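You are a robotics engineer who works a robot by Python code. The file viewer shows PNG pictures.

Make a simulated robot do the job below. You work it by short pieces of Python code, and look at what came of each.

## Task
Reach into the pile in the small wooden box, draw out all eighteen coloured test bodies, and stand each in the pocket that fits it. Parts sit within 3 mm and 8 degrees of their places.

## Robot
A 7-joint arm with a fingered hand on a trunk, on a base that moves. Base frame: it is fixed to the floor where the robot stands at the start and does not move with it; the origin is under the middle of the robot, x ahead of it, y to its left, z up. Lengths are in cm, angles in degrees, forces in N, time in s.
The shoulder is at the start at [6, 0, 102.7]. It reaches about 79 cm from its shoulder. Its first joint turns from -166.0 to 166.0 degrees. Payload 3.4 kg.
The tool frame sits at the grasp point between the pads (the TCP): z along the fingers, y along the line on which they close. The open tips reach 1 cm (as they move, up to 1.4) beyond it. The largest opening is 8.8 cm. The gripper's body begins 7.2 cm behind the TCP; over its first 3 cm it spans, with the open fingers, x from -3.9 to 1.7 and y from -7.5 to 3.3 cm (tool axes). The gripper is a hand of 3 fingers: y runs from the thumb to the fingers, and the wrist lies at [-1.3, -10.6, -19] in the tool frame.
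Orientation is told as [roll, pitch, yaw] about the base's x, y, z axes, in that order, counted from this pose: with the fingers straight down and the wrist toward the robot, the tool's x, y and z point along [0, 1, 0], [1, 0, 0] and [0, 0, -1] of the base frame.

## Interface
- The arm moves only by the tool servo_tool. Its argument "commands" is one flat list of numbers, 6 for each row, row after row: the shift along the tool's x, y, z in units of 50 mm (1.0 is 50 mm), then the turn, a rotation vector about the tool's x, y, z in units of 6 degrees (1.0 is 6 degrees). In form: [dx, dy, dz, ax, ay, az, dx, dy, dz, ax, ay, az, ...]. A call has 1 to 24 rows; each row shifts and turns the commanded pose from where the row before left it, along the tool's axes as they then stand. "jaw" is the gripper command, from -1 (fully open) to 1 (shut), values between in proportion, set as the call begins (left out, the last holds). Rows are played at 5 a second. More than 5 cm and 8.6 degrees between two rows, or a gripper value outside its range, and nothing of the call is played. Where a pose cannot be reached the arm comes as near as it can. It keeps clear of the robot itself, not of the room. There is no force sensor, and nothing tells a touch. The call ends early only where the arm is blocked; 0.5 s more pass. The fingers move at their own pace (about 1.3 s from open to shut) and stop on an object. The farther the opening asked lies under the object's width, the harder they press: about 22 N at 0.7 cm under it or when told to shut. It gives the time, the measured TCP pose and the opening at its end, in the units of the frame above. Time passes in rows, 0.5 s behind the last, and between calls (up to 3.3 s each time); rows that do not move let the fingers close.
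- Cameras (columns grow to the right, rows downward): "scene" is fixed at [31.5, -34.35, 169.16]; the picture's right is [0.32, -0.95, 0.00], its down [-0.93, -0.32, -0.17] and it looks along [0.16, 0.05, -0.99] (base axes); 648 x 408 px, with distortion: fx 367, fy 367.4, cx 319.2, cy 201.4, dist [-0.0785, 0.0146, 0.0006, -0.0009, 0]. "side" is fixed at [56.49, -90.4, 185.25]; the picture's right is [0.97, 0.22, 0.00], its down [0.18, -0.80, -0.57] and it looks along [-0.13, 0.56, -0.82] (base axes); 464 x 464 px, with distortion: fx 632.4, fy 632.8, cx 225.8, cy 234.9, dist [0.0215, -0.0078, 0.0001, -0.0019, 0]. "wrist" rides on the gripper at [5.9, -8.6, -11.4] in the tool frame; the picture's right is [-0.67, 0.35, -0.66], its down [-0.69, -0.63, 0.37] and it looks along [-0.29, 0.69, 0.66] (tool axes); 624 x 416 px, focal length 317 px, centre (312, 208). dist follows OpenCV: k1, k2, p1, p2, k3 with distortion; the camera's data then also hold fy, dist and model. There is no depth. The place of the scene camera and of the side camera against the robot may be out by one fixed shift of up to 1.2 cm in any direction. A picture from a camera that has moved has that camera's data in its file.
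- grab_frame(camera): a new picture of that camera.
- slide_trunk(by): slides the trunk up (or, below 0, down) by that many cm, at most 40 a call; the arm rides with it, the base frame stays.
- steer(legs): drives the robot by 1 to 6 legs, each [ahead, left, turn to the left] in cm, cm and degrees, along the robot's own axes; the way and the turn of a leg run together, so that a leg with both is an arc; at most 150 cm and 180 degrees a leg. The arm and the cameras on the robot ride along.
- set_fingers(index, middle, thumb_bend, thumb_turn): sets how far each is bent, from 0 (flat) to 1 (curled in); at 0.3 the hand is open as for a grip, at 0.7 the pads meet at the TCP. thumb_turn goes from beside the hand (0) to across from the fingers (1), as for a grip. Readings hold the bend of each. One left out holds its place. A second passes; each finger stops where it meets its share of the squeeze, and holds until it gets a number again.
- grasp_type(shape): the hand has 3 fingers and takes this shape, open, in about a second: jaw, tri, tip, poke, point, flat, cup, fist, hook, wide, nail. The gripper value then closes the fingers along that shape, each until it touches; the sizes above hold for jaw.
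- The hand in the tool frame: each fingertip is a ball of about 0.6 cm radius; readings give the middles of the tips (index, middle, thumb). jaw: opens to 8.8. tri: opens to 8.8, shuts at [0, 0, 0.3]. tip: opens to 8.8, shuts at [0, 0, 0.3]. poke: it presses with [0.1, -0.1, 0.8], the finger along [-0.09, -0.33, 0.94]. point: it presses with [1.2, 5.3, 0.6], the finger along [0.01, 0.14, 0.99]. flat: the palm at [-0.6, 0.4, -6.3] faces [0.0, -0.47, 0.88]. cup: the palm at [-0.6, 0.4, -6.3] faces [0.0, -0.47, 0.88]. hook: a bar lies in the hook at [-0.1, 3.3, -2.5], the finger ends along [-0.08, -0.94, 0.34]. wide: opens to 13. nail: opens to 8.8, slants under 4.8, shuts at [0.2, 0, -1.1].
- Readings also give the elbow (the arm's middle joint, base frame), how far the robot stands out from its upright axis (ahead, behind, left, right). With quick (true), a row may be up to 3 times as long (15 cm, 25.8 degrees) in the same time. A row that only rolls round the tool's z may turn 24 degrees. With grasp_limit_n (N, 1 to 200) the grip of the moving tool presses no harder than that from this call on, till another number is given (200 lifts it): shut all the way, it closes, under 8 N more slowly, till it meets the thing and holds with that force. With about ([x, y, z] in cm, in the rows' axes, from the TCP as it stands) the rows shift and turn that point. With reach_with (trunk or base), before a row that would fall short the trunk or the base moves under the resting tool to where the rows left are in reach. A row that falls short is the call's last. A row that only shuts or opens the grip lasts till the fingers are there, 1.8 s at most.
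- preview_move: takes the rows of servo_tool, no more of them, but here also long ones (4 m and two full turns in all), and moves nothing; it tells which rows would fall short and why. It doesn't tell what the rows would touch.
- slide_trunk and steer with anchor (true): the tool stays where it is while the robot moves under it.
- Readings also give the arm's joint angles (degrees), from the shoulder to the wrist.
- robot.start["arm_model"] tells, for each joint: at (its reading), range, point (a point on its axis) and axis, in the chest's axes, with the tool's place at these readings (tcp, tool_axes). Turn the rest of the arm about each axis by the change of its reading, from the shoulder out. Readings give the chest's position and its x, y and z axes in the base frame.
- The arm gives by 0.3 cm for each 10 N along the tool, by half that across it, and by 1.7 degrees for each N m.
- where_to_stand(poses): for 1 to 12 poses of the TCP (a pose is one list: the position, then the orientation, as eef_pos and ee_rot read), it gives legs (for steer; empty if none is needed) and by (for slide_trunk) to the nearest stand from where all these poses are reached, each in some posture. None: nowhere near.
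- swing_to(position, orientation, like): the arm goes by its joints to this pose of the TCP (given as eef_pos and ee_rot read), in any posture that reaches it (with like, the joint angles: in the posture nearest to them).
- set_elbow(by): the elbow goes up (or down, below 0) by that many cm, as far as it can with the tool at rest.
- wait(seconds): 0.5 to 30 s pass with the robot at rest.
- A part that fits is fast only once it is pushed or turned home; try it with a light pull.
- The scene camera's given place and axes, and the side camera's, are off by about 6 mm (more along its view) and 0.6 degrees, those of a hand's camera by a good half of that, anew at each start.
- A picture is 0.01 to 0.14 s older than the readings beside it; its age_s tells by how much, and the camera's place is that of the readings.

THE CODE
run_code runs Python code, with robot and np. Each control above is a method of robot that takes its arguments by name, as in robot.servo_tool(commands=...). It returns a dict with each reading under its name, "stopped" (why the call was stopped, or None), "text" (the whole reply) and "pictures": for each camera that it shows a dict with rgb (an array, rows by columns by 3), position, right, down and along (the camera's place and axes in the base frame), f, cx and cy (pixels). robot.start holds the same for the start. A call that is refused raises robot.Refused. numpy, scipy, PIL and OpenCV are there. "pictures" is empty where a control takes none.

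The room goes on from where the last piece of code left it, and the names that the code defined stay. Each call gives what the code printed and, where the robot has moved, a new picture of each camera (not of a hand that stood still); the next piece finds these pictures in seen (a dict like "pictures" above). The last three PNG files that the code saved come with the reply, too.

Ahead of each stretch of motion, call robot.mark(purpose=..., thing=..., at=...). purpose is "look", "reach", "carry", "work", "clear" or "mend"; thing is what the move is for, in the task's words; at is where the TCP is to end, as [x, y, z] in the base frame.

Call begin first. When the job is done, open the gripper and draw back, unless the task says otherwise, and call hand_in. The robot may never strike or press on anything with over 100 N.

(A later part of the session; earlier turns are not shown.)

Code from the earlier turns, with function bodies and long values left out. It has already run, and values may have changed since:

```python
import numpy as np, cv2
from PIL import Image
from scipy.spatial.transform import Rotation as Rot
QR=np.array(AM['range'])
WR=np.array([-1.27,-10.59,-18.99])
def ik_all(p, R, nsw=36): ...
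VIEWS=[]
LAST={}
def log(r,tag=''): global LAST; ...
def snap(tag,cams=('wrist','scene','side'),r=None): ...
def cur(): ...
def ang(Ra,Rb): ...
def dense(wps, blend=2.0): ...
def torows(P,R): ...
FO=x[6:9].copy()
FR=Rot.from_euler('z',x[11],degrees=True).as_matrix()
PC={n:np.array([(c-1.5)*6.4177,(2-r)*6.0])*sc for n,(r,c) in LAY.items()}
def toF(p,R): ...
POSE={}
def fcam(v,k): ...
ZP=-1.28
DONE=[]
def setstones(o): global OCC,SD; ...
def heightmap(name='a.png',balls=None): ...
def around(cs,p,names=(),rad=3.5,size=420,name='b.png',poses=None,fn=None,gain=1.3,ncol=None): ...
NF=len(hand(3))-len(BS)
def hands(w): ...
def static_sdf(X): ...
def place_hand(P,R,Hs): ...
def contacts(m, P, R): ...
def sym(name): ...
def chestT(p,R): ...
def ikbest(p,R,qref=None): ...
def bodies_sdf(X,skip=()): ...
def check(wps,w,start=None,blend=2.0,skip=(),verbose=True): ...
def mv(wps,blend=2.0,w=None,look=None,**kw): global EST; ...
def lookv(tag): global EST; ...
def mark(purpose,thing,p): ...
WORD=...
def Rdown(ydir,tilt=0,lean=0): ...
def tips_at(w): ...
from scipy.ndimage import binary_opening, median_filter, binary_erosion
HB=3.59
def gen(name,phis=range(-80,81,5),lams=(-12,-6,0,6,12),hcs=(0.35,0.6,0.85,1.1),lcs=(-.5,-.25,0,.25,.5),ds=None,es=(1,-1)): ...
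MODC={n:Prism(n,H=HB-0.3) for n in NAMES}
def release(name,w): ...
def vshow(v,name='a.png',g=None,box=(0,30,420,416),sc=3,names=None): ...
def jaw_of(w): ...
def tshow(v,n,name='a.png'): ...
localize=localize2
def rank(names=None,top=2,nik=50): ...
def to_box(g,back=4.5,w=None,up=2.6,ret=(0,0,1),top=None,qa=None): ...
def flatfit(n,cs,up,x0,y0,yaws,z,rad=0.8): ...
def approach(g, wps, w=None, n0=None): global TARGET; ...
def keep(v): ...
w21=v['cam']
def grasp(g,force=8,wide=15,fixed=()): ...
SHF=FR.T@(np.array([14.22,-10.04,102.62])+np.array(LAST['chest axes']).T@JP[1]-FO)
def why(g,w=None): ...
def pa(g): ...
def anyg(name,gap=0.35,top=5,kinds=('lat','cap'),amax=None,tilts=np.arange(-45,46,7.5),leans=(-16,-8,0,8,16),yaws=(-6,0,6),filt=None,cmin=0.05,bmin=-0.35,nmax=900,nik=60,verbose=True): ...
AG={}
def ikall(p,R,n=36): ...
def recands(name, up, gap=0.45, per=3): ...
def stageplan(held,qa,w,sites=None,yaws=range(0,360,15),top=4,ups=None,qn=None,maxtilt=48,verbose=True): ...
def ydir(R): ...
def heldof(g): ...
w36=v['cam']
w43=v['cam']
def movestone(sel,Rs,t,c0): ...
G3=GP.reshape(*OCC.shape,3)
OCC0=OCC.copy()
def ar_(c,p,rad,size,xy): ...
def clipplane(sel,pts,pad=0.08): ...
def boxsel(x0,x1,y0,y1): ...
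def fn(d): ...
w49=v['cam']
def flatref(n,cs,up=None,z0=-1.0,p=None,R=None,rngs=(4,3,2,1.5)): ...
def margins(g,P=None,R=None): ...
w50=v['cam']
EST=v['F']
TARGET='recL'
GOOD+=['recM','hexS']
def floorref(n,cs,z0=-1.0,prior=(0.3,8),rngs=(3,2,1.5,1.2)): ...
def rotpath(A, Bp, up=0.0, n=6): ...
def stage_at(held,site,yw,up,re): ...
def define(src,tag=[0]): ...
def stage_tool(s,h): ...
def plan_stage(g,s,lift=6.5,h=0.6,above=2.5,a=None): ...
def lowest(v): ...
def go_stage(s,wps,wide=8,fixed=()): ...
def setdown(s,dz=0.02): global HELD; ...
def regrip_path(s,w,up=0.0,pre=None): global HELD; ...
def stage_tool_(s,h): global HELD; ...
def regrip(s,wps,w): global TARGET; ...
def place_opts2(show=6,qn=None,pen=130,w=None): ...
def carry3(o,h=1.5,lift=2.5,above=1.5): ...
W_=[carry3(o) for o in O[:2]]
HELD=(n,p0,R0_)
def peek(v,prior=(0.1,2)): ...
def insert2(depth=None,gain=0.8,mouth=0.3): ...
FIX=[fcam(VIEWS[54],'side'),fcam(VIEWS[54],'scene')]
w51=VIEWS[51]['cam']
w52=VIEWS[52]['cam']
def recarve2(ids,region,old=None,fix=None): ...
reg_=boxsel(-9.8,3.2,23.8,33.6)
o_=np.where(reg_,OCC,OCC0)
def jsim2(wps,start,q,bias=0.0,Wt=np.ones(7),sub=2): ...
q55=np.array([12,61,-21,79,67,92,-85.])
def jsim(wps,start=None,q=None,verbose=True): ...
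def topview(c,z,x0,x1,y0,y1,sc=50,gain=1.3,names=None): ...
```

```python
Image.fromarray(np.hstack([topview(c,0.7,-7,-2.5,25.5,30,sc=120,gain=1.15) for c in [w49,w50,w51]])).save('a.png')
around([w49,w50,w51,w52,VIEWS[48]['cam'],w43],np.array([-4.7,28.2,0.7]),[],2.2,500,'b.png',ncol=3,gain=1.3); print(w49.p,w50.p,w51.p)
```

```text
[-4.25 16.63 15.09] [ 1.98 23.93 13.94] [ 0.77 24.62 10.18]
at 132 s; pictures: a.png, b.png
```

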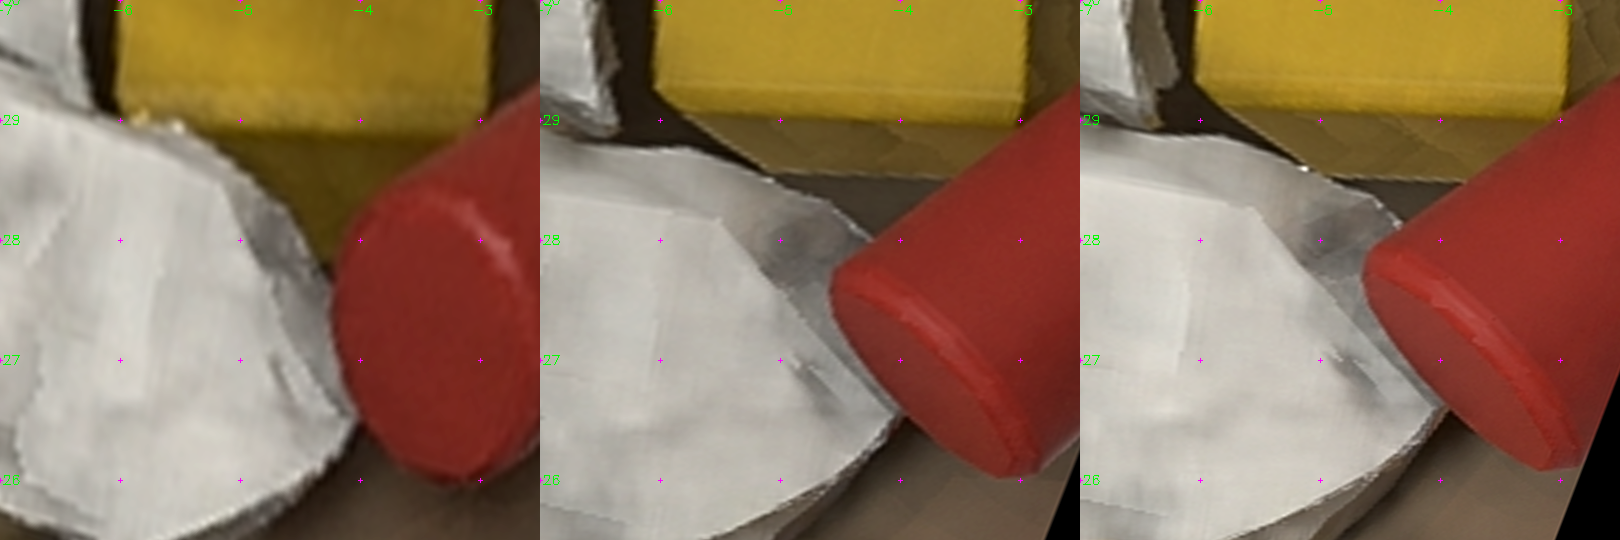

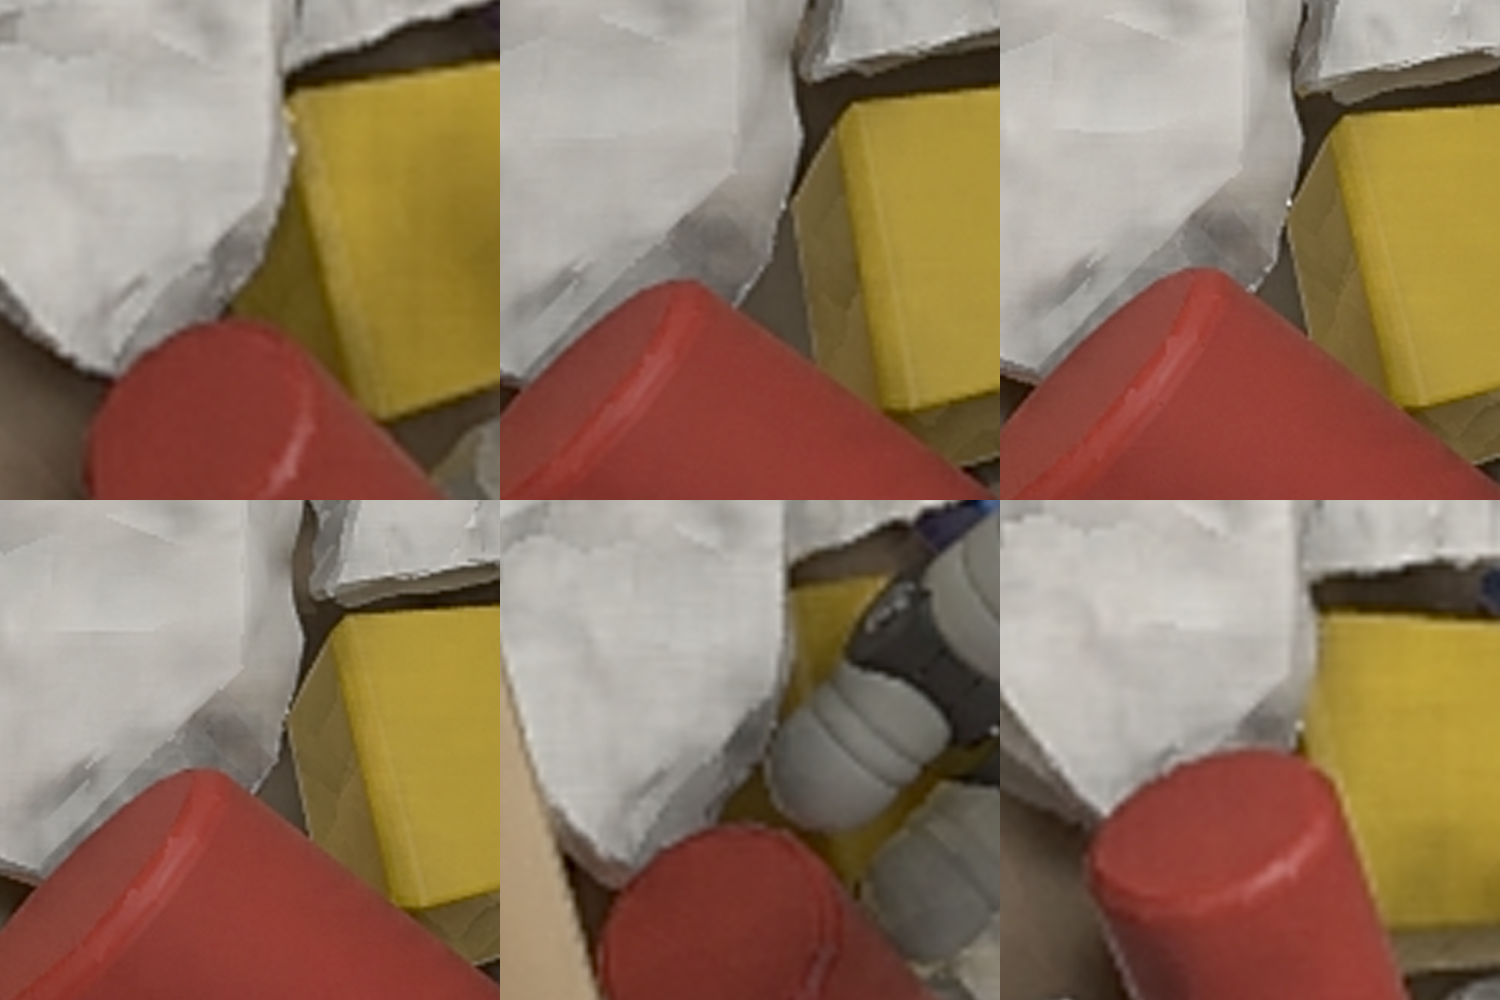

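```python
o_=OCC.copy(); Xg=G3; a_,b_,c_=np.array([-5.1,27.9,1.45]),np.array([-4.6,28.3,0.65]),np.array([-4.05,26.55,0.8]); nn=np.cross(b_-a_,c_-a_); nn/=np.linalg.norm(nn); nn*=np.sign(nn[2])
o_[boxsel(-5.6,-3,26,29.2)&((Xg-a_)@nn>0.08)]=False; setstones(o_)
keepP=POSE['recM']; POSE['recM']=(keepP[0]+[0,1.65,0],keepP[1])
G_=anyg('recM',top=8,kinds=('cap',),amax=12,gap=0.35,filt=lambda P,R:R[:,1,1]>0.8)
for g in G_[:8]:
    if abs(g['R'][2,1])<0.1: pa(g); S=stageplan(heldof(g),g['qa'],g['w'],top=2,maxtilt=60)
POSE['recM']=keepP
```

```text
recM cap s1.53 P [-4.55 32.54  0.84] w3.23 ang [0, 0, 0] 13 clr [0.95 1.28 0.13 0.27] ydir88 tilt-0 lean-0 axis [-0.  1. -0.] [-5, 32, 13, 115, 56, 34, -119]
recM cap s1.47 P [-4.52 32.54  0.85] w3.23 ang [0, 0, 0] 19 clr [0.87 1.2  0.11 0.28] ydir88 tilt-7 lean-0 axis [-0.  1. -0.] [-6, 36, 11, 108, 49, 42, -109]
recM cap s1.44 P [-4.63 32.54  0.6 ] w3.23 ang [0, 0, 0] 13 clr [0.6  1.36 0.1  0.17] ydir88 tilt15 lean-0 axis [-0.  1. -0.] [-4, 27, 17, 126, 88, 22, -157]
recM cap s1.38 P [-5.05 32.56  0.84] w3.28 ang [6, 6, 6] 15 clr [0.96 1.85 0.17 0.29] ydir82 tilt0 lean-0 axis [ 0.1   0.99 -0.  ] [-5, 30, 14, 119, 62, 30, -120]
recM cap s1.35 P [-4.56 32.5   0.64] w3.28 ang [8, 8, 8] 16 clr [0.39 0.99 0.13 0.25] ydir88 tilt-0 lean8 axis [-0.    0.99  0.14] [0, 35, 14, 116, 67, 39, -134]
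recM cap s1.35 P [-5.09 32.56  0.62] w3.28 ang [6, 6, 6] 8 clr [0.7  1.9  0.17 0.19] ydir82 tilt7 lean1 axis [ 0.1   0.99 -0.  ] [-4, 28, 17, 124, 78, 23, -139]
recM cap s1.32 P [-4.8  32.51  0.64] w3.33 ang [10, 10, 10] 17 clr [0.39 1.4  0.22 0.22] ydir82 tilt-1 lean8 axis [0.1  0.98 0.14] [0, 33, 15, 120, 74, 35, -135]
recM cap s1.31 P [-5.01 32.56  0.85] w3.28 ang [6, 6, 6] 17 clr [0.84 1.73 0.12 0.28] ydir82 tilt-7 lean-1 axis [ 0.1   0.99 -0.  ] [-6, 34, 12, 113, 53, 37, -107]
recM cap s1.53 P [-4.55 32.54  0.84] w3.23 ang [0, 0, 0] 13 clr [0.95 1.28 0.13 0.27] ydir88 tilt-0 lean-0 axis [-0.  1. -0.] [-5, 32, 13, 115, 56, 34, -119]
765 (9.6, 11.6) yaw 90 up 0 c0.8 tip0.81 ydir 90>-4>-86 G [90.0, -45.0, -6.0, 0.9, 0.3] ang [6, 16] tip0.17 c1.0 pc0.9 [8, 54, -6, 72, 44, 70, -123] [14, 46, -9, 108, 107, 53, -92] [-18, 75, -25, 48, -18, 101, 77]
782 (9.6, 11.6) yaw 75 up 0 c0.9 tip0.81 ydir 75>-19>-86 G [90.0, -45.0, -6.0, 0.9, 0.3] ang [6, 16] tip0.17 c0.5 pc0.9 [8, 48, -7, 83, 51, 59, -118] [6, 42, -13, 119, 130, 50, -99] [-18, 75, -25, 48, -18, 101, 77]
recM cap s1.47 P [-4.52 32.54  0.85] w3.23 ang [0, 0, 0] 19 clr [0.87 1.2  0.11 0.28] ydir88 tilt-7 lean-0 axis [-0.  1. -0.] [-6, 36, 11, 108, 49, 42, -109]
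784 (9.6, 11.6) yaw 90 up 0 c0.8 tip0.73 ydir 90>-4>-86 G [90.0, -45.0, -6.0, 0.9, 0.3] ang [6, 16] tip0.17 c1.0 pc0.9 [9, 60, -5, 61, 40, 78, -114] [14, 46, -9, 108, 107, 53, -92] [-18, 75, -25, 48, -18, 101, 77]
787 (9.6, 11.6) yaw 75 up 0 c0.9 tip0.73 ydir 75>-19>-86 G [90.0, -45.0, -6.0, 0.9, 0.3] ang [6, 16] tip0.17 c0.5 pc0.9 [9, 53, -5, 73, 46, 67, -108] [6, 42, -13, 119, 130, 50, -99] [-18, 75, -25, 48, -18, 101, 77]
recM cap s1.44 P [-4.63 32.54  0.6 ] w3.23 ang [0, 0, 0] 13 clr [0.6  1.36 0.1  0.17] ydir88 tilt15 lean-0 axis [-0.  1. -0.] [-4, 27, 17, 126, 88, 22, -157]
768 (9.6, 11.6) yaw 90 up 0 c0.7 tip0.47 ydir 90>-4>-86 G [90.0, -45.0, -6.0, 0.9, 0.3] ang [6, 16] tip0.17 c1.0 pc0.9 [7, 45, -8, 90, 58, 57, -145] [14, 46, -9, 108, 107, 53, -92] [-18, 75, -25, 48, -18, 101, 77]
782 (9.6, 11.6) yaw 75 up 0 c1.0 tip0.47 ydir 75>-19>-86 G [90.0, -45.0, -6.0, 0.9, 0.3] ang [6, 16] tip0.17 c0.5 pc0.9 [4, 40, -10, 99, 68, 46, -142] [19, 41, 2, 119, 129, 44, -106] [-18, 75, -25, 48, -18, 101, 77]
recM cap s1.38 P [-5.05 32.56  0.84] w3.28 ang [6, 6, 6] 15 clr [0.96 1.85 0.17 0.29] ydir82 tilt0 lean-0 axis [ 0.1   0.99 -0.  ] [-5, 30, 14, 119, 62, 30, -120]
757 (9.6, 11.6) yaw 90 up 0 c0.8 tip0.81 ydir 84>-4>-86 G [90.0, -45.0, -6.0, 0.9, 0.3] ang [6, 16] tip0.17 c1.0 pc0.9 [8, 50, -6, 79, 47, 65, -122] [14, 46, -9, 108, 107, 53, -92] [-18, 75, -25, 48, -18, 101, 77]
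775 (9.6, 11.6) yaw 75 up 0 c1.3 tip0.81 ydir 69>-19>-86 G [90.0, -45.0, -6.0, 0.9, 0.3] ang [6, 16] tip0.17 c0.5 pc0.9 [7, 45, -8, 88, 55, 55, -117] [6, 42, -13, 119, 130, 50, -99] [-18, 75, -25, 48, -18, 101, 77]
recM cap s1.35 P [-5.09 32.56  0.62] w3.28 ang [6, 6, 6] 8 clr [0.7  1.9  0.17 0.19] ydir82 tilt7 lean1 axis [ 0.1   0.99 -0.  ] [-4, 28, 17, 124, 78, 23, -139]
758 (9.6, 11.6) yaw 90 up 0 c0.8 tip0.55 ydir 84>-4>-86 G [90.0, -45.0, -6.0, 0.9, 0.3] ang [6, 16] tip0.17 c1.0 pc0.9 [8, 46, -7, 87, 54, 58, -133] [14, 46, -9, 108, 107, 53, -92] [-18, 75, -25, 48, -18, 101, 77]
774 (9.6, 11.6) yaw 75 up 0 c1.4 tip0.55 ydir 69>-19>-86 G [90.0, -45.0, -6.0, 0.9, 0.3] ang [6, 16] tip0.17 c0.5 pc0.9 [5, 41, -9, 96, 64, 48, -129] [19, 41, 2, 119, 129, 44, -106] [-18, 75, -25, 48, -18, 101, 77]
recM cap s1.31 P [-5.01 32.56  0.85] w3.28 ang [6, 6, 6] 17 clr [0.84 1.73 0.12 0.28] ydir82 tilt-7 lean-1 axis [ 0.1   0.99 -0.  ] [-6, 34, 12, 113, 53, 37, -107]
765 (9.6, 11.6) yaw 90 up 0 c0.8 tip0.70 ydir 84>-4>-86 G [90.0, -45.0, -6.0, 0.9, 0.3] ang [6, 16] tip0.17 c1.0 pc0.9 [9, 56, -5, 69, 42, 73, -112] [14, 46, -9, 108, 107, 53, -92] [-18, 75, -25, 48, -18, 101, 77]
779 (9.6, 11.6) yaw 75 up 0 c1.2 tip0.70 ydir 69>-19>-86 G [90.0, -45.0, -6.0, 0.9, 0.3] ang [6, 16] tip0.17 c0.5 pc0.9 [8, 50, -6, 79, 49, 62, -107] [6, 42, -13, 119, 130, 50, -99] [-18, 75, -25, 48, -18, 101, 77]
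at 132 s; pictures: none, as the robot has not moved
```

```python
def at_tip(i,X,R,w): return np.array(X)-R@tips_at(w)[i]
R_=Rdown(88,0,0); R_=R_@Rot.from_euler('x',-4,degrees=True).as_matrix(); print(R_[:,1]); w_=4.4
PA=at_tip(2,[-4.1,28.52,1.02],R_,w_); gp=dict(name='recM',P=PA,R=R_,a=np.array([0,0,1.]),w=w_-0.7,gap=0.35,qa=ikbest(PA,R_)[0],T=POSE['recM'][1]); why(gp); print(gp['qa'])
wps=to_box(gp,back=3.5,ret=(0.25,0,1),up=2.8); check(wps[:1],4.8); print(len(dense([EST]+wps)[0]))
```

```text
[0.03 1.   0.07]
   static 1.40 back 0.0 sphere 2 [-4.1  28.52  1.02];   bodies 0.01 back 0.0 sphere 2 [-4.1  28.52  1.02];   self 0.00 back 0.0 sphere 2 [-4.1  28.52  1.02];   stones 0.12 back 0.0 sphere 2 [-4.1  28.52  1.02]; a [0. 0. 1.]
[   0.11   32.5    14.37  115.2    59.46   37.94 -125.64]
transit up,d4,pw (30, 10, 0.7) clear 1.9 len 27 zmax 13.1
{'static': '0.86@0/155 s0', 'bodies': '0.21@0/155 s0', 'stones': '2.95@154/155 s2'}
jsim step 8 travel [16, 66, 46, 36, 49, 37, 186] end [-38, 29, -29, 116, 74, 55, -128] margin 26 |q6|min 55 arm clr 2.0 elbow [-26.  19.  45.]
every row is in reach
{'static': '0.77@0/15 s0', 'bodies': '0.40@0/15 s0', 'stones': '11.38@1/15 s20'}
32
at 132 s; pictures: scene, wrist, side
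```

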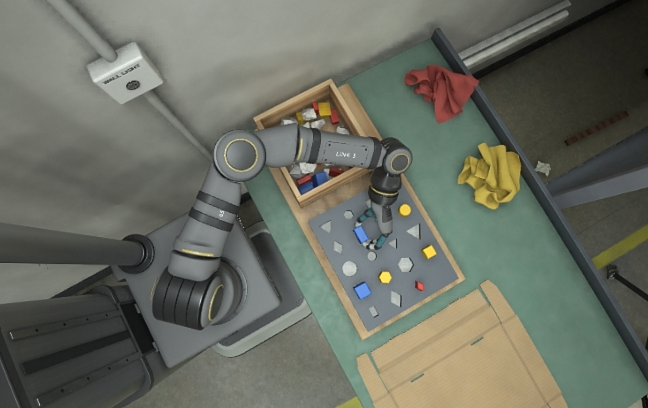

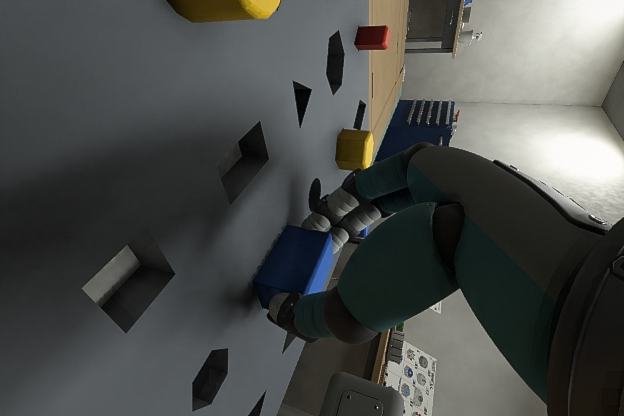

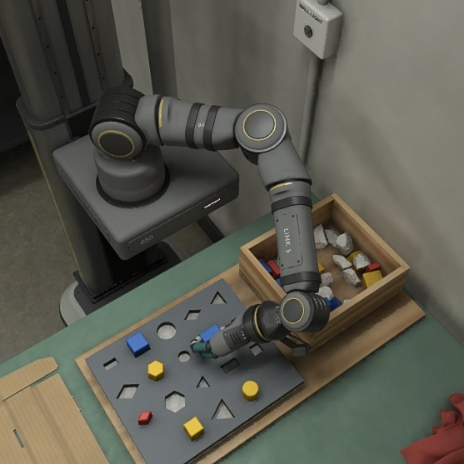

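```python
R_=Rdown(88,0,0); PA=at_tip(2,[-4.1,28.52,1.02],R_,w_); gp.update(P=PA,R=R_,qa=ikbest(PA,R_)[0]); wps=to_box(gp,back=3.5,ret=(0.25,0,1),up=2.8)
GOOD.remove('recM'); GOOD+=['cirS','hexL','triL']
release('recL',4.8); v=approach(gp,wps,w=w_); w59=v['cam']; vshow(v,g=gp)
```

```text
transit up,d4,pw (30, 10, 0.7) clear 1.9 len 27 zmax 13.2
{'static': '0.86@0/155 s0', 'bodies': '0.21@0/155 s0', 'stones': '2.95@154/155 s2'}
jsim step 8 travel [14, 67, 48, 35, 45, 40, 181] end [-39, 28, -27, 115, 69, 52, -123] margin 26 |q6|min 52 arm clr 2.0 elbow [-26.  19.  45.]
every row is in reach
open 4.65 132.7
rows 27 t 141.1 at [-4.   31.18  4.47] err [-0.02 -0.16 -0.31] deg 0.22 w 4.28 q [-38, 28, -27, 115, 69, 52, -123]
loc n=173/217 F [-4.07 31.18  4.45] vs reading [-0.04 -0.03 -0.  ] sd [0.   0.02 0.02]
view 59 true-cmd [-0.08  0.   -0.01] [-0.15  0.05 -0.03]
at 141 s; pictures: scene, wrist, side, a.png
```

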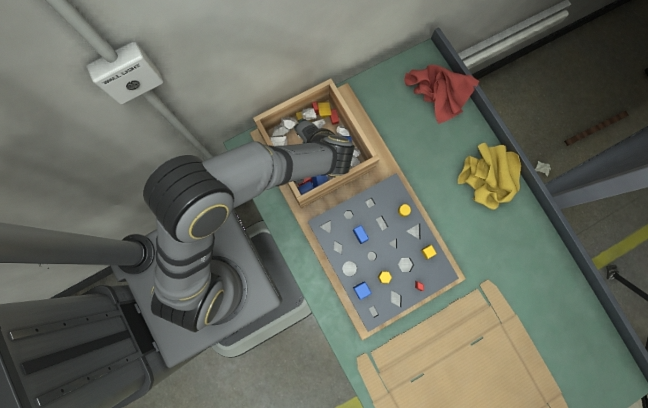

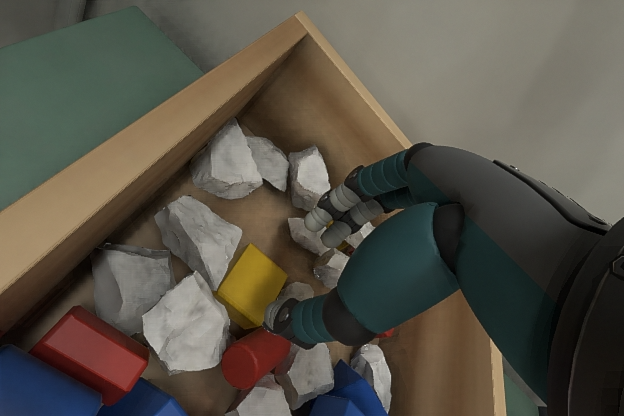

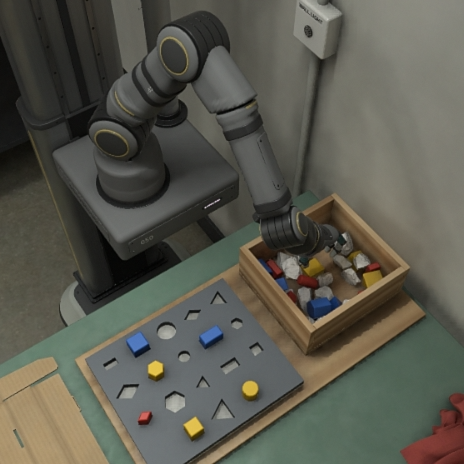

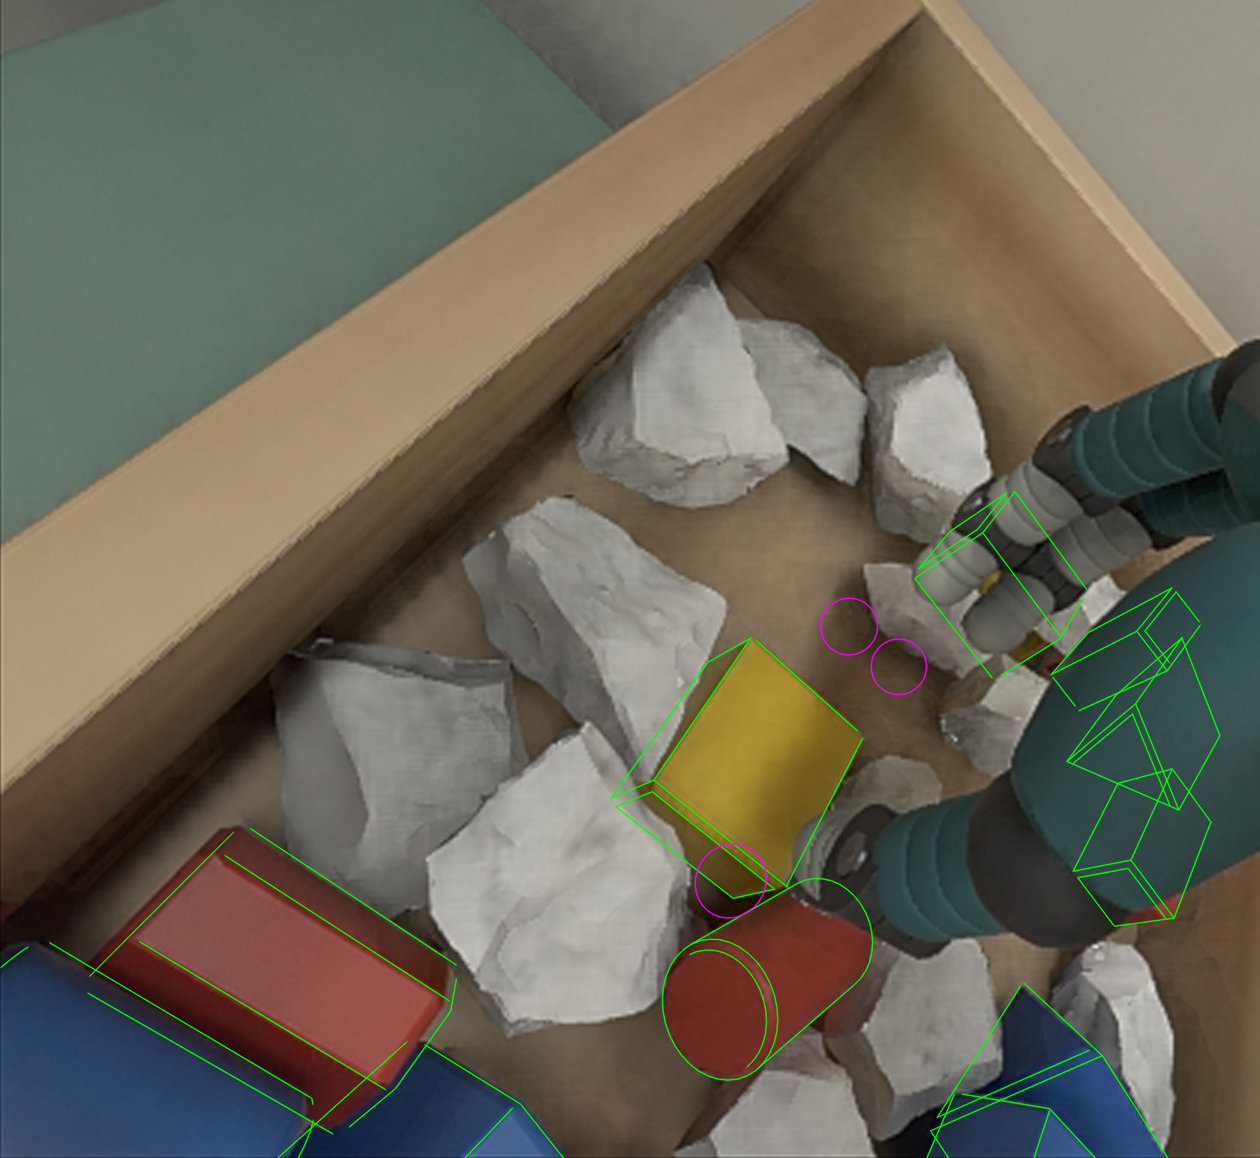

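```python
keep(v); flatref('hexS',[w59,w49,w43,w36]); flatref('recM',[w59,w50,w49])
w_=4.4; A1=at_tip(2,[-4.12,28.55,0.95],R_,w_); A2=at_tip(2,[-4.25,30.35,0.95],R_,w_); A3=at_tip(2,[-4.6,29.92,0.3],R_,w_)
wps=[(A1+[0,0,1.0],R_,2.5),(A1,R_,0.8),(A2,R_,0.7),(A2+[-0.2,-0.4,0],R_,0.5),(A3,R_,0.7)]; check(wps,w_,skip=['recM'],blend=0.15)
mark('work',WORD['recM'],A3); v=mv(wps,blend=0.15,look='pushed recM'); b=flatfit('recM',[v['cam'],fcam(v,'side')],0,-4.5,32.5,range(72,106,2),-0.16); print([(round(s,1),p,y) for s,p,R,y in b[:2]])
POSE['recM']=b[0][1:3]; flatref('recM',[v['cam'],fcam(v,'side')]); tshow(v,'recM')
```

```text
hexS [-8.69 24.54 -0.02] moved [-0.13 -0.02  0.  ] axis [ 1.   -0.01 -0.  ] [(107, 156), (93, 165), (88, 165), (58, 209)]
recM [-4.44 30.85 -0.14] moved [ 0.01 -0.    0.01] axis [ 0.03  1.   -0.01] [(118, 223), (135, 223), (109, 176)]
{'static': '0.68@34/35 s2', 'bodies': '0.07@9/35 s2', 'stones': '-0.41@24/35 s6'}
rows 7 t 143.2 at [-4.4  32.64  1.27] err [ 0.07 -0.1   0.7 ] deg 0.24 w 4.44 q [-38, 34, -23, 114, 75, 48, -128]
loc n=142/192 F [-4.34 32.72  1.27] vs reading [ 0.1   0.05 -0.  ] sd [0.01 0.01 0.01]
view 60 true-cmd [0.06 0.09 0.  ] [-0.12  0.03 -0.09]
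[(np.float64(3.6), array([-4.7 , 31.8 , -0.16]), 88), (np.float64(2.1), array([-4.7 , 31.9 , -0.16]), 86)]
recM [-4.71 31.87 -0.16] moved [-0.01  0.07 -0.  ] axis [ 0.02  1.   -0.  ] [(82, 223), (108, 225)]
tips [[0.45, 2.67, 0.34], [-0.97, 2.71, 0.36], [-0.18, -2.86, 0.29]]
at 143 s; pictures: scene, wrist, side, a.png
```

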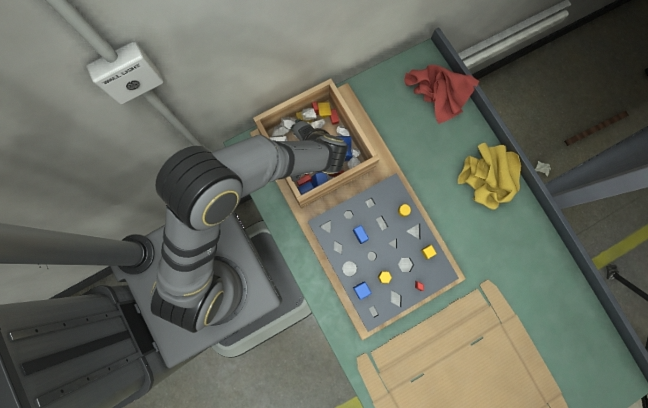

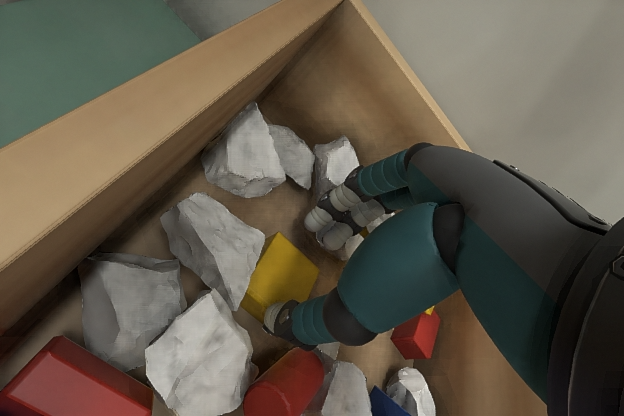

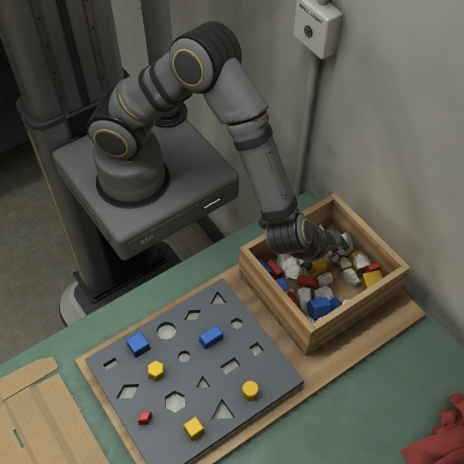

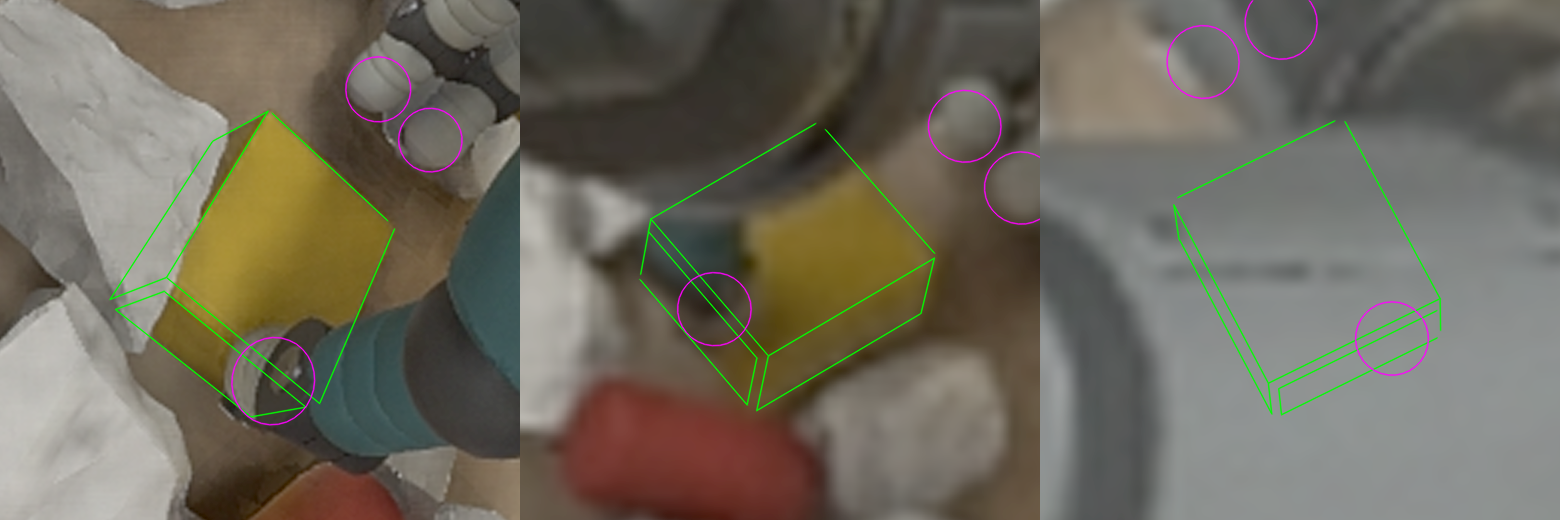

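```python
act=EST; EST=(A3+[0.05,0,0.05],R_)   # the commanded pose lies lower than the hand while it presses
A4=at_tip(2,[-4.62,29.25,0.25],R_,4.4); wps=[(A3+[0.05,-0.25,0.8],R_,1.0),(A4+[0,0,0.7],R_,0.6),(A4,R_,0.7)]; check(wps[1:],4.4,start=wps[0][:2],skip=['recM'],blend=0.15)
mark('reach',WORD['recM'],A4); v=mv(wps,blend=0.15,look='at recM'); flatref('recM',[v['cam'],fcam(v,'side')]); g=dict(name='recM',P=A4,R=R_,T=POSE['recM'][1],a=np.array([0,0,1.])); margins(g,*EST)
if np.linalg.norm(EST[0]-A4)<0.3: v=grasp(g,wide=8,fixed=['side'])
else: tshow(v,'recM')
```

```text
{'static': '0.63@9/10 s2', 'bodies': '0.74@9/10 s20', 'stones': '-0.07@9/10 s3'}
rows 3 t 144.6 at [-4.3  32.04  0.84] err [ 0.19 -0.03  0.32] deg 0.33 w 4.39 q [-36, 34, -23, 114, 75, 49, -129]
loc n=153/197 F [-4.33 32.01  0.8 ] vs reading [ 0.01 -0.06  0.01] sd [0.01 0.01 0.01]
view 61 true-cmd [-0.03 -0.03 -0.03] [ 0.01 -0.03 -0.05]
recM [-4.76 31.9  -0.16] moved [-0.05  0.03 -0.  ] axis [ 0.03  1.   -0.  ] [(84, 223), (104, 225)]
w3.23 ang [0. 0. 0.] margin +x-x+z-z [1.  0.4 1.  0.3] balls in body [[0.68, -0.08, 2.22], [0.7, 1.33, 2.22], [0.66, 0.4, -2.22]] dy 0.00
tips [[0.45, 2.67, 0.34], [-0.97, 2.77, 0.39], [0.08, -2.86, 0.33]]
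at 145 s; pictures: scene, wrist, side, a.png
```

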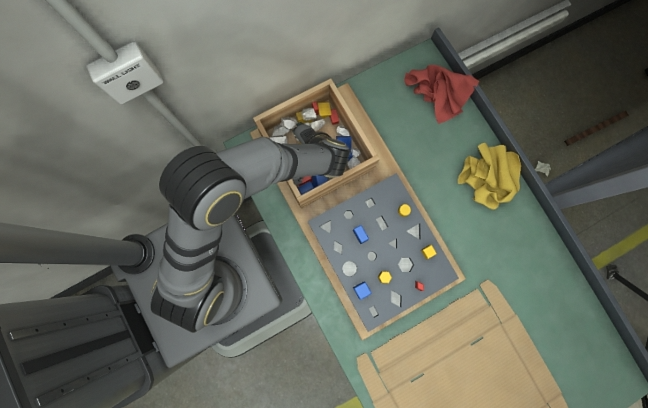

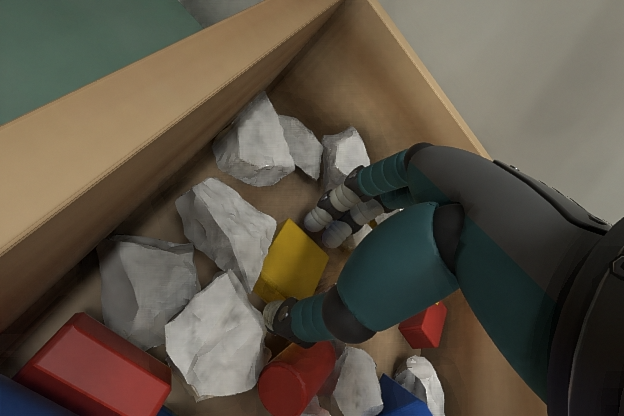

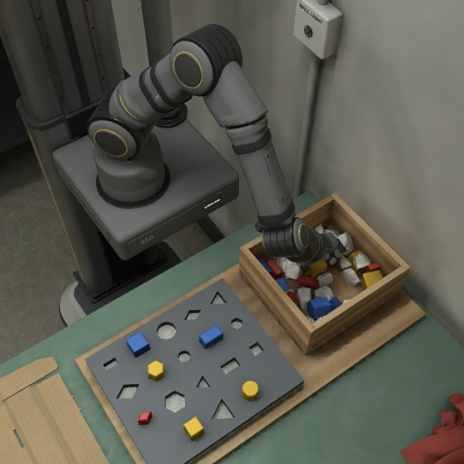

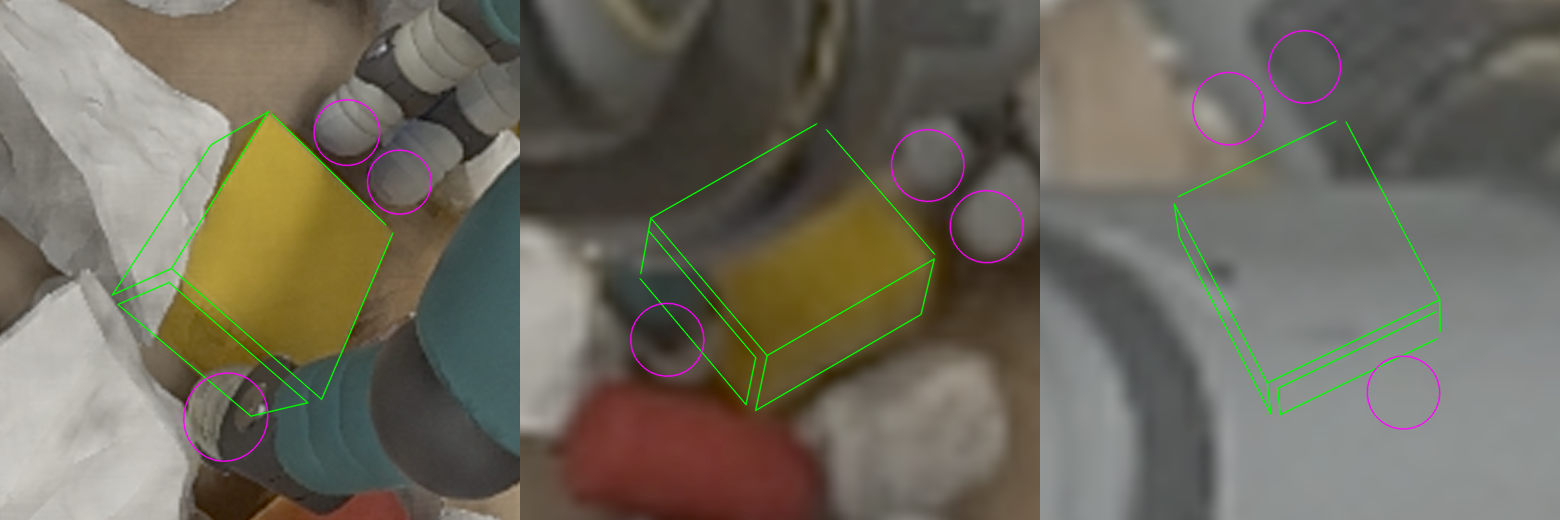

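```python
CMD=EST[0]-np.array([0.15,0,0.0]); ELOG=[]
def mv(wps,blend=2.0,w=None,look=None,k=None,**kw):
    global EST,CMD
    L=np.linalg.norm(wps[-1][0]-EST[0]); k=(1.0 if L<2.2 and ang(wps[-1][1],EST[1])<8 else 0.4) if k is None else k
    st=CMD+k*(EST[0]-CMD); P,R=dense([EST]+list(wps),blend); s=np.clip(1-np.arange(len(P))/min(3,len(P)-1),0,1); P=P+s[:,None]*(st-EST[0]); rows=torows(P,R)
    rows[:,:3]*=np.minimum(1,0.999/np.maximum(np.linalg.norm(rows[:,:3],axis=1),1e-9))[:,None]
    if w is not None: kw['jaw']=jaw_of(w)
    for ch in np.array_split(rows,int(np.ceil(len(rows)/24))):
        r=log(robot.servo_tool(commands=[float(x) for x in ch.ravel()],**kw))
        if r['stopped']: print(r['text']); break
    tp,tR=wps[-1][:2]; mp,mR=toF(*cur()); e=mp-tp; CMD=CMD+tp-st
    if r['stopped']: CMD=mp.copy()
    print('rows',len(rows),'t',r['time'],'at',mp,'err',e,'deg %.2f'%ang(mR,tR),'w',r['width'],'q',np.round(r['joint angles']).astype(int).tolist())
    EST=(tp,tR) if np.linalg.norm(e)<0.35 and ang(mR,tR)<0.8 else (mp,mR)
    if look: return lookv(look)
    return r
def lookv(tag):
    global EST,CMD
    v=VIEWS[snap(tag)]; v['cmd']=EST; localize(v); e=v['F'][0]-CMD; print('view',len(VIEWS)-1,'true-est',v['F'][0]-EST[0],'true-CMD',e); EST=v['F']; ELOG.append((len(VIEWS)-1,tag,e.copy()))
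    if not tag.startswith(('at','grip','in','push')): CMD=CMD+0.2*e
    return v
def approach(g,wps,w=None,n0=None):
    global TARGET
    TARGET=g['name']; mark('reach',WORD[g['name']],g['P'])
    if w is None or w>=LAST['width']-0.1: return mv(wps,w=w,look='pre '+g['name'])
    P,R=dense([EST]+list(wps)); k=int(np.argmax(P[:,2]>EST[0][2]+3.0)); L=list(zip(P,R)); r=mv(L[1:k+1],blend=0.05)
    if r['stopped']: return
    globals()['EST']=L[k]; globals()['CMD']=CMD
    return mv(L[k+1:],blend=0.05,w=w,look='pre '+g['name'],k=1.0)
A5=EST[0]+[-0.3,-0.05,-0.33]; v=mv([(A5,R_,0.7)],blend=0.1,look='at recM'); margins(g,*EST)
if np.linalg.norm(EST[0]-A5)<0.22: v=grasp(g,wide=8,fixed=['side'])
```

```text
rows 1 t 145.3 at [-4.42 32.06  0.58] err [0.2 0.1 0.1] deg 0.42 w 4.34 q [-36, 34, -22, 115, 76, 48, -130]
loc n=152/196 F [-4.55 31.99  0.63] vs reading [-0.03 -0.01 -0.02] sd [0.01 0.01 0.01]
view 62 true-est [0.08 0.03 0.16] true-CMD [0.23 0.03 0.16]
w3.24 ang [0. 0. 0.] margin +x-x+z-z [1.  0.6 1.  0.5] balls in body [[0.51, -0.28, 2.22], [0.54, 1.13, 2.22], [0.49, 0.17, -2.22]] dy -0.01
grip t 146.9 w 3.24 [[0.46, 2.1, 0.26], [-0.9, 2.18, 0.28], [-0.02, -2.29, 0.22]] [0.56, 0.56, 0.55, 1.0]
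loc n=154/196 F [-4.62 31.99  0.41] vs reading [ 0.08  0.01 -0.1 ] sd [0.01 0.01 0.01]
view 63 true-est [-0.07  0.01 -0.22] true-CMD [ 0.15  0.03 -0.06]
inhand [0.14 0.1  0.57] shift [ 0.   0.2 -0. ] rot [ 0.64 -0.04  1.05] [(87, 225), (95, 225)] gaps [-0.04 -0.02 -0.02]
tips in body [[0.3, -0.39, 2.34], [0.32, 1.01, 2.35], [0.32, 0.16, -2.36]] axis in tool [-0.01  1.    0.01] tips [[0.46, 2.1, 0.26], [-0.9, 2.18, 0.28], [-0.02, -2.29, 0.22]]
at 147 s; pictures: scene, wrist, side, a.png
```

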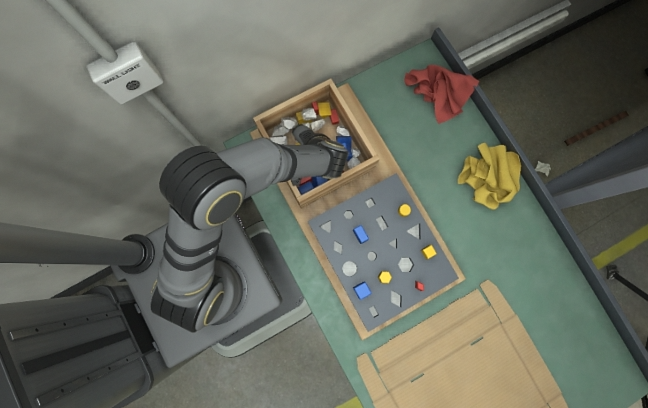

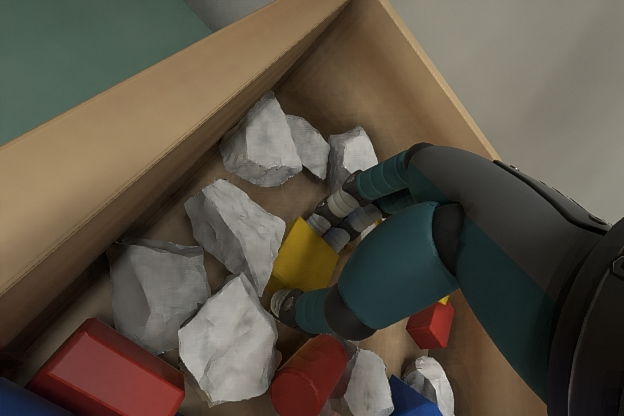

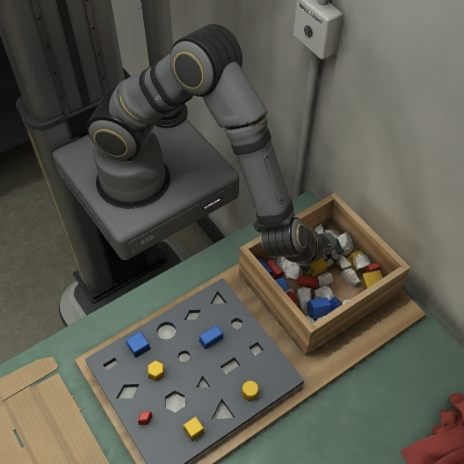

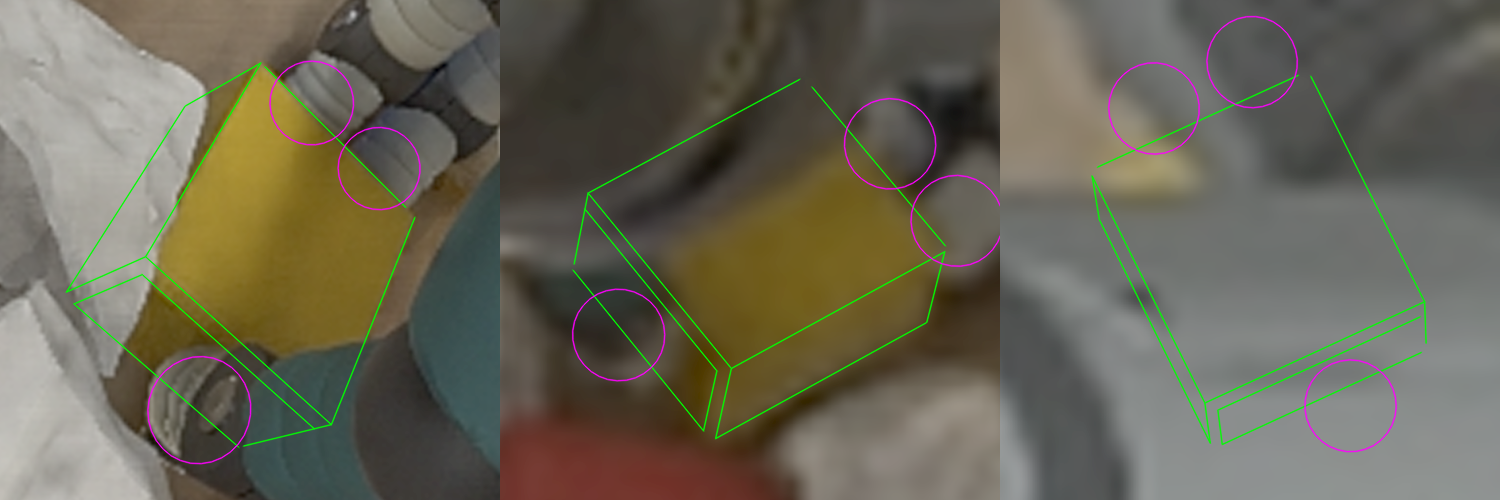

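```python
S=stageplan(HELD,np.array(LAST['joint angles']),LAST['width'],top=8,qn=np.array([-20,40,0,100,0,60,30.]))
for r in recands('recM',S[0]['up']): print(r['G'][[0,2,3,4,5]],r['F'][2,2],'q%.2f tip%.2f'%(r['q'],r['tip']),[(round(ydir(p[2])),round(p[5],1),p[3][0].round().astype(int).tolist()) for p in r['pl']])
```

```text
737 (9.6, 11.6) yaw 90 up 0 c0.5 tip0.36 ydir 91>-4>-86 G [90.0, -45.0, -6.0, 0.9, 0.3] ang [6, 16] tip0.17 c1.0 pc0.9 [9, 55, -5, 71, 44, 71, -123] [14, 46, -9, 108, 107, 53, -92] [-18, 75, -25, 48, -18, 101, 77]
739 (9.6, 11.6) yaw 75 up 0 c0.5 tip0.36 ydir 76>-19>-86 G [90.0, -45.0, -6.0, 0.9, 0.3] ang [6, 16] tip0.17 c0.5 pc0.9 [0, 51, -19, 82, 61, 65, -122] [6, 41, -13, 119, 130, 50, -100] [-18, 75, -25, 48, -18, 101, 77]
756 (0, 2.6) yaw 75 up 0 c1.3 tip0.36 ydir 76>-19>-86 G [90.0, -45.0, -6.0, 0.9, 0.3] ang [6, 16] tip0.17 c0.5 pc0.9 [12, 40, -19, 101, 56, 66, -139] [24, 38, -17, 129, 113, 62, -104] [-18, 75, -25, 48, -18, 101, 77]
823 (6.2, 2.8) yaw 120 up 0 c1.3 tip0.36 ydir 121>26>-86 G [90.0, -45.0, -6.0, 0.9, 0.3] ang [6, 16] tip0.17 c0.2 pc0.9 [19, 64, 1, 54, 23, 92, -144] [36, 62, 4, 73, 58, 74, -77] [-18, 75, -25, 48, -18, 101, 77]
846 (6.0, 9.3) yaw 30 up 0 c1.3 tip0.36 ydir 31>-64>-86 G [90.0, -45.0, -6.0, 0.9, 0.3] ang [6, 16] tip0.17 c0.5 pc0.9 [1, 32, -14, 115, 85, 31, -117] [-3, 34, 1, 137, -149, 51, -130] [-18, 75, -25, 48, -18, 101, 77]
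852 (9.6, -11.6) yaw 45 up 0 c1.1 tip0.36 ydir 46>-49>-86 G [90.0, -45.0, -6.0, 0.9, 0.3] ang [6, 16] tip0.17 c0.5 pc0.9 [30, 59, -13, 65, 56, 64, -110] [35, 45, -6, 109, 134, 41, -99] [-18, 75, -25, 48, -18, 101, 77]
871 (9.6, -11.6) yaw 60 up 0 c0.4 tip0.36 ydir 61>-34>-86 G [90.0, -45.0, -6.0, 0.9, 0.3] ang [6, 16] tip0.17 c0.8 pc0.9 [34, 67, -8, 50, 46, 76, -114] [44, 50, 0, 98, 106, 44, -88] [-18, 75, -25, 48, -18, 101, 77]
900 (9.6, -11.6) yaw 0 up 0 c1.3 tip0.36 ydir 1>-94>-86 G [90.0, -45.0, -6.0, 0.9, 0.3] ang [6, 16] tip0.17 c0.7 pc0.9 [23, 43, -13, 94, 74, 28, -93] [6, 43, -12, 116, -131, 37, -137] [-18, 75, -25, 48, -18, 101, 77]
[-90.  -45.   -6.    0.9   0.3] 1.0 q0.46 tip0.17 [(-86, np.float64(0.9), [-18, 75, -25, 48, -18, 101, 77])]
[ 90.  -45.   -6.    0.9   0.3] -1.0 q0.46 tip0.17 [(-86, np.float64(0.9), [-18, 75, -25, 48, -18, 101, 77])]
at 147 s; pictures: none, as the robot has not moved
```

```python
def place_info(n,th,ph,la,hc,lc):
    G,P,R=gen(n,ds=[th],es=(1,),phis=[ph],lams=[la],hcs=[hc],lcs=[lc]); P,w,a,C,y=contacts(MODC[n],P,R)
    for k,Sy in enumerate(sym(n)):
        Pp=Sy@P[0]+np.r_[PC[n],ZP+HB/2]; Rp=Sy@R[0]; Hp=hands([w[0]+0.9]); X=place_hand(Pp[None],Rp[None],Hp); r=Hp[...,3]; qs,c=ikall(Pp,Rp)
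        print((ph,la),'k',k,'ydir %.0f'%ydir(Rp),'static %.1f bodies %.1f'%((static_sdf(X)-r)[0,NF:].min(),(bodies_sdf(X,[m for m in POSE if m not in DONE])-r).min()),'dist %.1f'%np.linalg.norm(Pp+Rp@WR-SHF),qs[0].round().astype(int).tolist() if len(qs) else None)
for ph,la in((-45,0),(-50,0),(-42,0),(45,0)): place_info('recM',90,ph,la,0.9,0.3)
print(QR.tolist())
```

```text
(-45, 0) k 0 ydir 90 static 3.8 bodies 3.8 dist 33.2 [33, 34, 3, 124, 87, 52, 149]
(-45, 0) k 1 ydir -90 static 3.8 bodies 3.8 dist 55.4 [-15, 75, -24, 45, -15, 103, 77]
(-50, 0) k 0 ydir 90 static 3.2 bodies 1.0 dist 32.5 [32, 35, 2, 126, 93, 55, 140]
(-50, 0) k 1 ydir -90 static 3.8 bodies 1.6 dist 56.8 [-12, 83, -23, 32, -16, 111, 72]
(-42, 0) k 0 ydir 90 static 3.8 bodies 3.8 dist 33.7 [33, 33, 4, 123, 83, 50, 155]
(-42, 0) k 1 ydir -90 static 3.8 bodies 3.8 dist 54.6 [-7, 70, -3, 51, -31, 102, 86]
(45, 0) k 0 ydir 90 static 3.8 bodies 2.3 dist 58.5 None
(45, 0) k 1 ydir -90 static 2.0 bodies 2.3 dist 29.4 [-10, 33, 1, 133, -112, 49, -137]
[[-164.0, 164.0], [-84.0, 118.0], [-147.0, 147.0], [2.0, 147.0], [-164.0, 164.0], [-115.0, 115.0], [-172.0, 172.0]]
at 147 s; pictures: none, as the robot has not moved
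```

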